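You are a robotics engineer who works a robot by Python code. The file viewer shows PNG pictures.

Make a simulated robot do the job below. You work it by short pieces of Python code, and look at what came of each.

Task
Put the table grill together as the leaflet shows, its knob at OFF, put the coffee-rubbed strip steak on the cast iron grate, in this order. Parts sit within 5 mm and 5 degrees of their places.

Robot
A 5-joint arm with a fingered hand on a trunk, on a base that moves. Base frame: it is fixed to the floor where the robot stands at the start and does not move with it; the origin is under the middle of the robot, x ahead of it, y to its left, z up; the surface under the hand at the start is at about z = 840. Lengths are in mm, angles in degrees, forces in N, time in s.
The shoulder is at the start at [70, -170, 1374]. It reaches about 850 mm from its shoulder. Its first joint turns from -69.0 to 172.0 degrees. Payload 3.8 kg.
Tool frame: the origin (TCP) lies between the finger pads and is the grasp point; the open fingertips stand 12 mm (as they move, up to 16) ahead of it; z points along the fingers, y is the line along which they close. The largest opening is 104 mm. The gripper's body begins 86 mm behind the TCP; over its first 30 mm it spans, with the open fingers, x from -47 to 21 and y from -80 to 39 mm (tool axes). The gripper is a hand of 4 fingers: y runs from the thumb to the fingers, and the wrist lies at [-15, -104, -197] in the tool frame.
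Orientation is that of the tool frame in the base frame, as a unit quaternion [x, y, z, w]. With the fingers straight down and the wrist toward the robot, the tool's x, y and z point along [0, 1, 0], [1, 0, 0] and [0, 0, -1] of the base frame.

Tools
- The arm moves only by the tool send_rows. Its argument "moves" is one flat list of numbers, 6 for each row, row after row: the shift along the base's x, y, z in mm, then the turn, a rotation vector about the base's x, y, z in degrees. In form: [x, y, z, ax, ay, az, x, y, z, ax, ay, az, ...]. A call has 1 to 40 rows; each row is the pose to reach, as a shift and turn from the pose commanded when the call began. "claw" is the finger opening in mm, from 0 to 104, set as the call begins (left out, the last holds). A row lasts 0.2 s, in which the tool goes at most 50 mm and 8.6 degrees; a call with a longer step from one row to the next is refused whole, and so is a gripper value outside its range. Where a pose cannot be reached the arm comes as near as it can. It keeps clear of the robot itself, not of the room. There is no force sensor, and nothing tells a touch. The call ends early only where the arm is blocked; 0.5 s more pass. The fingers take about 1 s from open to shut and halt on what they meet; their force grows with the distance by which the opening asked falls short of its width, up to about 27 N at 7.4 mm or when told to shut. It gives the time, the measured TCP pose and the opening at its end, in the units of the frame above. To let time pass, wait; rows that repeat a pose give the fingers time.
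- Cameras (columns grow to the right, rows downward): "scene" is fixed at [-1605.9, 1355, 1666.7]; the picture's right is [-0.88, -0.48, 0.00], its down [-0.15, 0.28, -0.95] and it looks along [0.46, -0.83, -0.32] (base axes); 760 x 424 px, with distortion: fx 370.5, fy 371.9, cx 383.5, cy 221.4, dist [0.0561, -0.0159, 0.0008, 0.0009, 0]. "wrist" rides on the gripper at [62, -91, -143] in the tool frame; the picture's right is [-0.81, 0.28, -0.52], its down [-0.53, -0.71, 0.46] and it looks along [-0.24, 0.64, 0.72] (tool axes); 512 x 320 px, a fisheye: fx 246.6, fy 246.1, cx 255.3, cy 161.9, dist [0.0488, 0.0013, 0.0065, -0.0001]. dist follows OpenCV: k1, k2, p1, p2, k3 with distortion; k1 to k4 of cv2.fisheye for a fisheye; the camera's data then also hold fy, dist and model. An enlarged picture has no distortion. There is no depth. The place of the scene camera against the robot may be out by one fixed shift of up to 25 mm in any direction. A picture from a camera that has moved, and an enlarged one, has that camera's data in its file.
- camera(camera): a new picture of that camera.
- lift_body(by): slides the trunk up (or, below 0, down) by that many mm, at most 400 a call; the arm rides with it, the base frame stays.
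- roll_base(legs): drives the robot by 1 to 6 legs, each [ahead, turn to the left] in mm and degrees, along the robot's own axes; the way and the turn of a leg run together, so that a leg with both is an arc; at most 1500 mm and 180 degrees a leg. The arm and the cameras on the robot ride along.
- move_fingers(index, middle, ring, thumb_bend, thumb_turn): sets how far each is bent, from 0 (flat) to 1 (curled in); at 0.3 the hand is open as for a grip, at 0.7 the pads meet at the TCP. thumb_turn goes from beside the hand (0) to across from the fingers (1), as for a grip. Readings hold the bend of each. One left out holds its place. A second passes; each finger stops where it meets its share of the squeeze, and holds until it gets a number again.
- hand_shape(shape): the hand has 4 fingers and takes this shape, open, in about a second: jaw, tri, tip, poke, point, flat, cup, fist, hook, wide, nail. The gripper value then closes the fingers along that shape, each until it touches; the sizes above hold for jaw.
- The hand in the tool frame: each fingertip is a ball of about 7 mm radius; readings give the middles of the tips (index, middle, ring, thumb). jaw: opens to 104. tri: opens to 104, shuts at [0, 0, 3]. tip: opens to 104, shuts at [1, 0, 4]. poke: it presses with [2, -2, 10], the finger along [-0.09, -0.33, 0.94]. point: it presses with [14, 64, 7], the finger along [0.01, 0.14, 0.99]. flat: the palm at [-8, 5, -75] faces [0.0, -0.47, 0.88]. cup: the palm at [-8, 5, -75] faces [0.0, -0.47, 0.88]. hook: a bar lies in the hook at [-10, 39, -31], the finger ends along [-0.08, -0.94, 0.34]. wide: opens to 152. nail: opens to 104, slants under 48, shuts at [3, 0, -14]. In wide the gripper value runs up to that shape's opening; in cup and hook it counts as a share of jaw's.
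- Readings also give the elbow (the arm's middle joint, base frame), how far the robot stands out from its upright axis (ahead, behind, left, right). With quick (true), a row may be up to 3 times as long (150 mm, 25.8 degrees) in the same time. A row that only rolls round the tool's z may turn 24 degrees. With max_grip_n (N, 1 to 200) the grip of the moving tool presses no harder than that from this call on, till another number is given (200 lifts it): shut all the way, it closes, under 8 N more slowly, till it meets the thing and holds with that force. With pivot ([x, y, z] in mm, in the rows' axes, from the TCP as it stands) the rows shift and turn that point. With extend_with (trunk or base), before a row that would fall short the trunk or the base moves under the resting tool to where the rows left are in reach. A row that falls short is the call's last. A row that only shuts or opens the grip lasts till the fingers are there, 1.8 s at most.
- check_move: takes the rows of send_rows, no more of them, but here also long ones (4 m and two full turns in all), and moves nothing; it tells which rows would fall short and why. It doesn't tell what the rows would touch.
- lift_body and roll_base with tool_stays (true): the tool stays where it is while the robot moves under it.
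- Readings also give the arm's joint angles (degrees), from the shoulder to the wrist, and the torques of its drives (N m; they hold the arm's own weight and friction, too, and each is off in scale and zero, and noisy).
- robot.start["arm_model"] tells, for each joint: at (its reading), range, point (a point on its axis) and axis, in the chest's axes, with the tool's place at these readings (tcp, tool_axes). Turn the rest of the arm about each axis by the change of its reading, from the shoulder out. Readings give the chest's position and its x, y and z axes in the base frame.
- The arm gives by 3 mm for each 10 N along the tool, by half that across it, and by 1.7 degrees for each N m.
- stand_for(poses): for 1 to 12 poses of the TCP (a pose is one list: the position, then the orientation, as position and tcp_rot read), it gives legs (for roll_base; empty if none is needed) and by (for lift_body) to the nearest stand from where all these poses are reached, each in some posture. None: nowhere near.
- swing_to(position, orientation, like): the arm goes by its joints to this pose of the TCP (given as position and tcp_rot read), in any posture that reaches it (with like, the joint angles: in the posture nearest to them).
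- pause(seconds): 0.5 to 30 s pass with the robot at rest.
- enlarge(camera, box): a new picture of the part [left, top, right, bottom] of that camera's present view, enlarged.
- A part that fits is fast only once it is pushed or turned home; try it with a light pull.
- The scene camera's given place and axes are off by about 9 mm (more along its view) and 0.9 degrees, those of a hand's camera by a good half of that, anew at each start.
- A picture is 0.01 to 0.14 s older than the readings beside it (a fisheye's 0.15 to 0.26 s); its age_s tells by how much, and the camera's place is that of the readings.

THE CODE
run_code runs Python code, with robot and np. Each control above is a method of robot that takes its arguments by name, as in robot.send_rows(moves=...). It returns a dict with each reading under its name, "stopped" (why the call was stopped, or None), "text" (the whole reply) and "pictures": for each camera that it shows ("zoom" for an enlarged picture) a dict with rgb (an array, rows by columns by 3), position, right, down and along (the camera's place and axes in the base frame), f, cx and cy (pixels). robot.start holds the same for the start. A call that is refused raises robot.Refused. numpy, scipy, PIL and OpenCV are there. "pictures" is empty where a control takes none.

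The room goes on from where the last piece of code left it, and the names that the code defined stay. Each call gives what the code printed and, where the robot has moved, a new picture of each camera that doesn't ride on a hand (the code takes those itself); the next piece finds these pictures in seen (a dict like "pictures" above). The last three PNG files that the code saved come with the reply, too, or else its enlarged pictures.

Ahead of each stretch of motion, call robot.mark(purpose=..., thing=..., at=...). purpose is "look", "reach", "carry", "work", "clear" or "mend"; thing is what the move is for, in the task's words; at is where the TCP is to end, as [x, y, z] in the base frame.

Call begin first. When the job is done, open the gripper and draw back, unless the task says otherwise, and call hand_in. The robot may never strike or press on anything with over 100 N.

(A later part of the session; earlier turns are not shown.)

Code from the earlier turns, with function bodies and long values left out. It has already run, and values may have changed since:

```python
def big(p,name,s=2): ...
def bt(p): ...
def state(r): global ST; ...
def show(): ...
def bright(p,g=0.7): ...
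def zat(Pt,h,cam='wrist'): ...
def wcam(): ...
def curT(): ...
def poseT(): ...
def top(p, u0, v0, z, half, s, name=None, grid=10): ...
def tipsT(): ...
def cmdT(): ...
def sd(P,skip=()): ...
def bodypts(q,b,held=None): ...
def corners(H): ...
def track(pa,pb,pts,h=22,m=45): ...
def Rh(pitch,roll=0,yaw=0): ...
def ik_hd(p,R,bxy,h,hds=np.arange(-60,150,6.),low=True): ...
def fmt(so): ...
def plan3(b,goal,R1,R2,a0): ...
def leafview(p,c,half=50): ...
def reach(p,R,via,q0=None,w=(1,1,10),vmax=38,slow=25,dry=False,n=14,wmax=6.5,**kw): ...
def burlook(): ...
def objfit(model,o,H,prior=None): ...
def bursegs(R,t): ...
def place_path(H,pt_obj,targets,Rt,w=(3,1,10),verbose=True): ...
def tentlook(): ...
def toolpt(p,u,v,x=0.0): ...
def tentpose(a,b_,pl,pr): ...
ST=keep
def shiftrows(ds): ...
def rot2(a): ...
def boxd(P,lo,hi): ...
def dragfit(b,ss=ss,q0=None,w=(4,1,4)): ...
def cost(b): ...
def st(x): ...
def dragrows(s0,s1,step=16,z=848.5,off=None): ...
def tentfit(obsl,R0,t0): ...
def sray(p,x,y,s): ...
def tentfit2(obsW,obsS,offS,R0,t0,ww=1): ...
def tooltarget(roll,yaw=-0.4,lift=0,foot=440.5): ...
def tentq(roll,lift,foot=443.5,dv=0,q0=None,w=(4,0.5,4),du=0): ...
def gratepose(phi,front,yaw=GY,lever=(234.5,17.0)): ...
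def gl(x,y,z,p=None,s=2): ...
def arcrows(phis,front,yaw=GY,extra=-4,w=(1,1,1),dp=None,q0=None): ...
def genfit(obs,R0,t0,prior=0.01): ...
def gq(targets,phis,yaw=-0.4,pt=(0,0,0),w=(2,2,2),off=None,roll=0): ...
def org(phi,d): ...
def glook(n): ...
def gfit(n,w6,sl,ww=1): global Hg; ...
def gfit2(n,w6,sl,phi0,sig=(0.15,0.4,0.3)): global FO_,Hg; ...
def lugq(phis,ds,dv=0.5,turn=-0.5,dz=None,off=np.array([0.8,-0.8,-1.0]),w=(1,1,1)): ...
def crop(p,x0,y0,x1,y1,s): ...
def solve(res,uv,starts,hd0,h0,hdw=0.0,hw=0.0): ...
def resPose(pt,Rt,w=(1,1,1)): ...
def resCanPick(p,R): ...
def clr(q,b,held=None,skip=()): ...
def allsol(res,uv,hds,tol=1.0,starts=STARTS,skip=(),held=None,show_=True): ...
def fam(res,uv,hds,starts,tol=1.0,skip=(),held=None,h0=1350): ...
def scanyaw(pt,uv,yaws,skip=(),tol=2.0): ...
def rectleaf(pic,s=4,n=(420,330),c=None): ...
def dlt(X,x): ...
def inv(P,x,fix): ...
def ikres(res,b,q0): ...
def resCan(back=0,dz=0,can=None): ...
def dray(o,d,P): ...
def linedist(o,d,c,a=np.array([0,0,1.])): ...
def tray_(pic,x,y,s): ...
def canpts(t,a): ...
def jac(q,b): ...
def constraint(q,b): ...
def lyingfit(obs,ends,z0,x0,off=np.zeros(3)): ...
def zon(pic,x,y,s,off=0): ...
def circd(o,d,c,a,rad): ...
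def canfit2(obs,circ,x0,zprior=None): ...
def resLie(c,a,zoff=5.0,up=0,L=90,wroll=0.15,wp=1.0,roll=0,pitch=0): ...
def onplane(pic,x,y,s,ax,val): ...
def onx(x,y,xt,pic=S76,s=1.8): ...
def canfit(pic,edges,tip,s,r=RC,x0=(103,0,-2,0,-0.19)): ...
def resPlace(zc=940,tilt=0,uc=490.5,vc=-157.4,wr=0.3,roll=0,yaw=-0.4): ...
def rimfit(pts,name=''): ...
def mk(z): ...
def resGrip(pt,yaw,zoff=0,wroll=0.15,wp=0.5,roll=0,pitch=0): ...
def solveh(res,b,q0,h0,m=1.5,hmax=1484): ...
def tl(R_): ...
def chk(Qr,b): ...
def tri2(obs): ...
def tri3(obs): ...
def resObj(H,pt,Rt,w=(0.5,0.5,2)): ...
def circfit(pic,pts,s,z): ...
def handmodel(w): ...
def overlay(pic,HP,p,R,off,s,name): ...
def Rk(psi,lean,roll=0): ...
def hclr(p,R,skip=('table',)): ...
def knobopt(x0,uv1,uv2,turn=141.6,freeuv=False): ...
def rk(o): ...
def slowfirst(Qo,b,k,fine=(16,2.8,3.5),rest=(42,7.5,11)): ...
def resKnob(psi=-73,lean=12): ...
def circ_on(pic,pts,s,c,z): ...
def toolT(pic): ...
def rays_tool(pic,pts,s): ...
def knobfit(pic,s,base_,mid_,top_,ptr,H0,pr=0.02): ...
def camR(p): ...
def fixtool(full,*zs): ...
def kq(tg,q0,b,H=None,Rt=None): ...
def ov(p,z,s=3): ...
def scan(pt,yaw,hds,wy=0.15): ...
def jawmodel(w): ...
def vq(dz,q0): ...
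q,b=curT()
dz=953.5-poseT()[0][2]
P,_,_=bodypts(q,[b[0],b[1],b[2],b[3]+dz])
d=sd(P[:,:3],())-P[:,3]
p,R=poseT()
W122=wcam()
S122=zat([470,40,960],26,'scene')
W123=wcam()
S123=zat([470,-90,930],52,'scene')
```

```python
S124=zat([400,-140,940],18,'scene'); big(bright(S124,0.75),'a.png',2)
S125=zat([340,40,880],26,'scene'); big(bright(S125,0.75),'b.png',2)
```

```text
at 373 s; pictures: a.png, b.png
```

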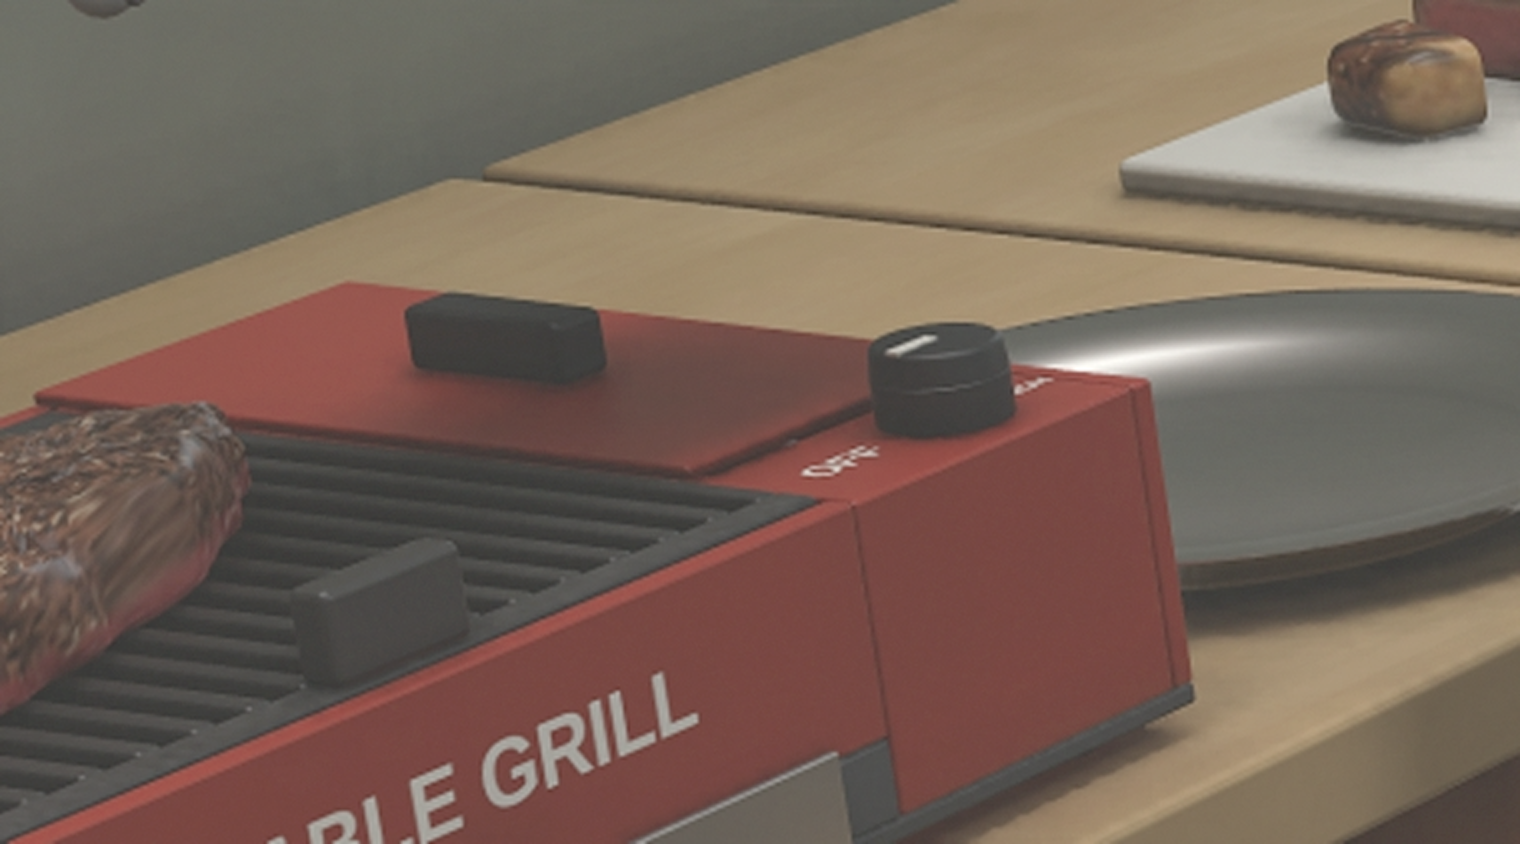

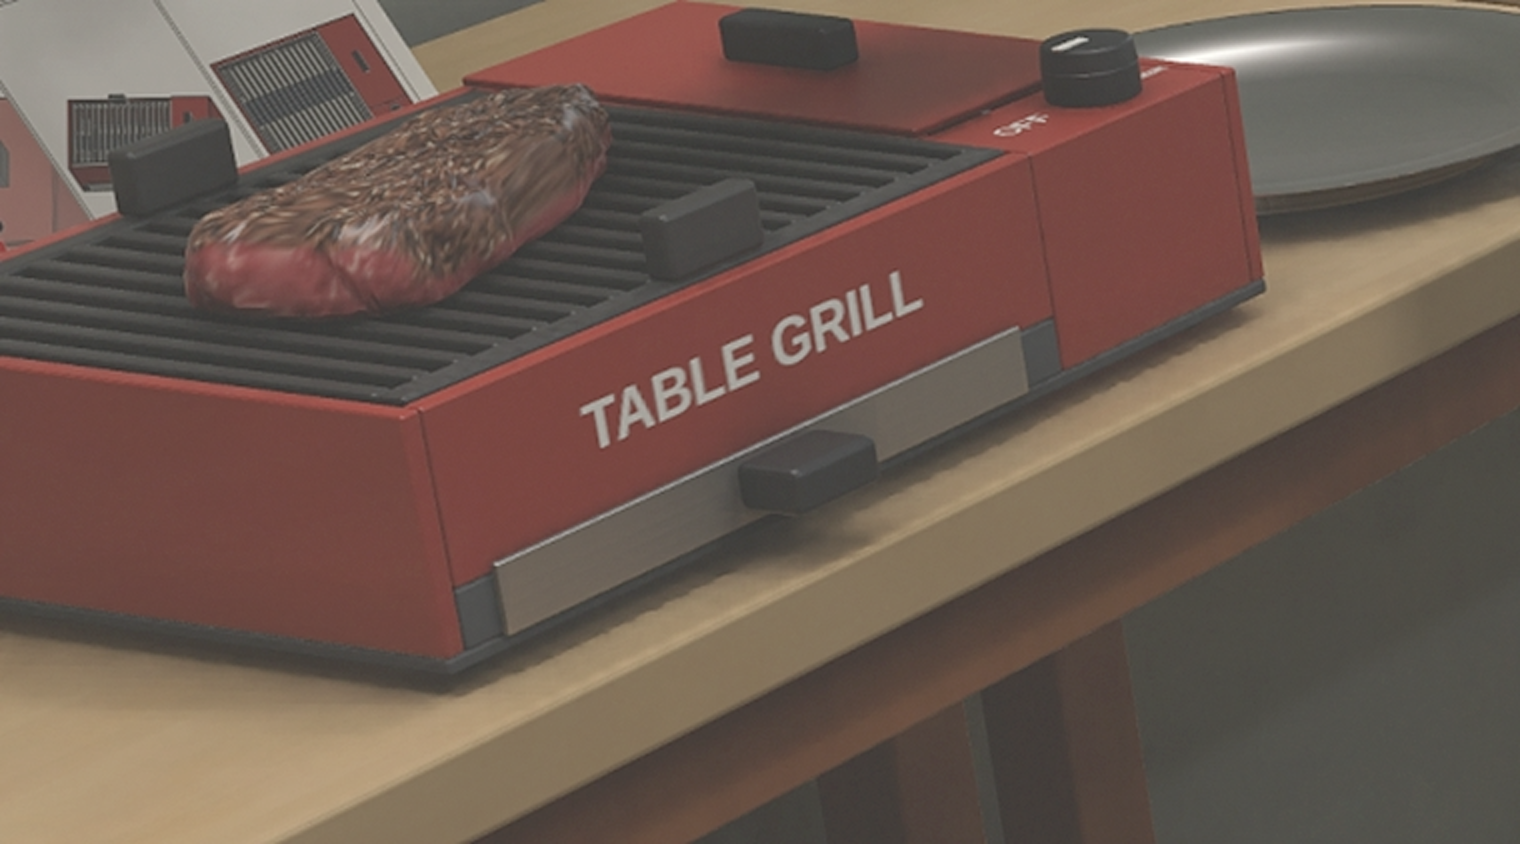

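Request:
hand_in()

```text
Handed in.
```

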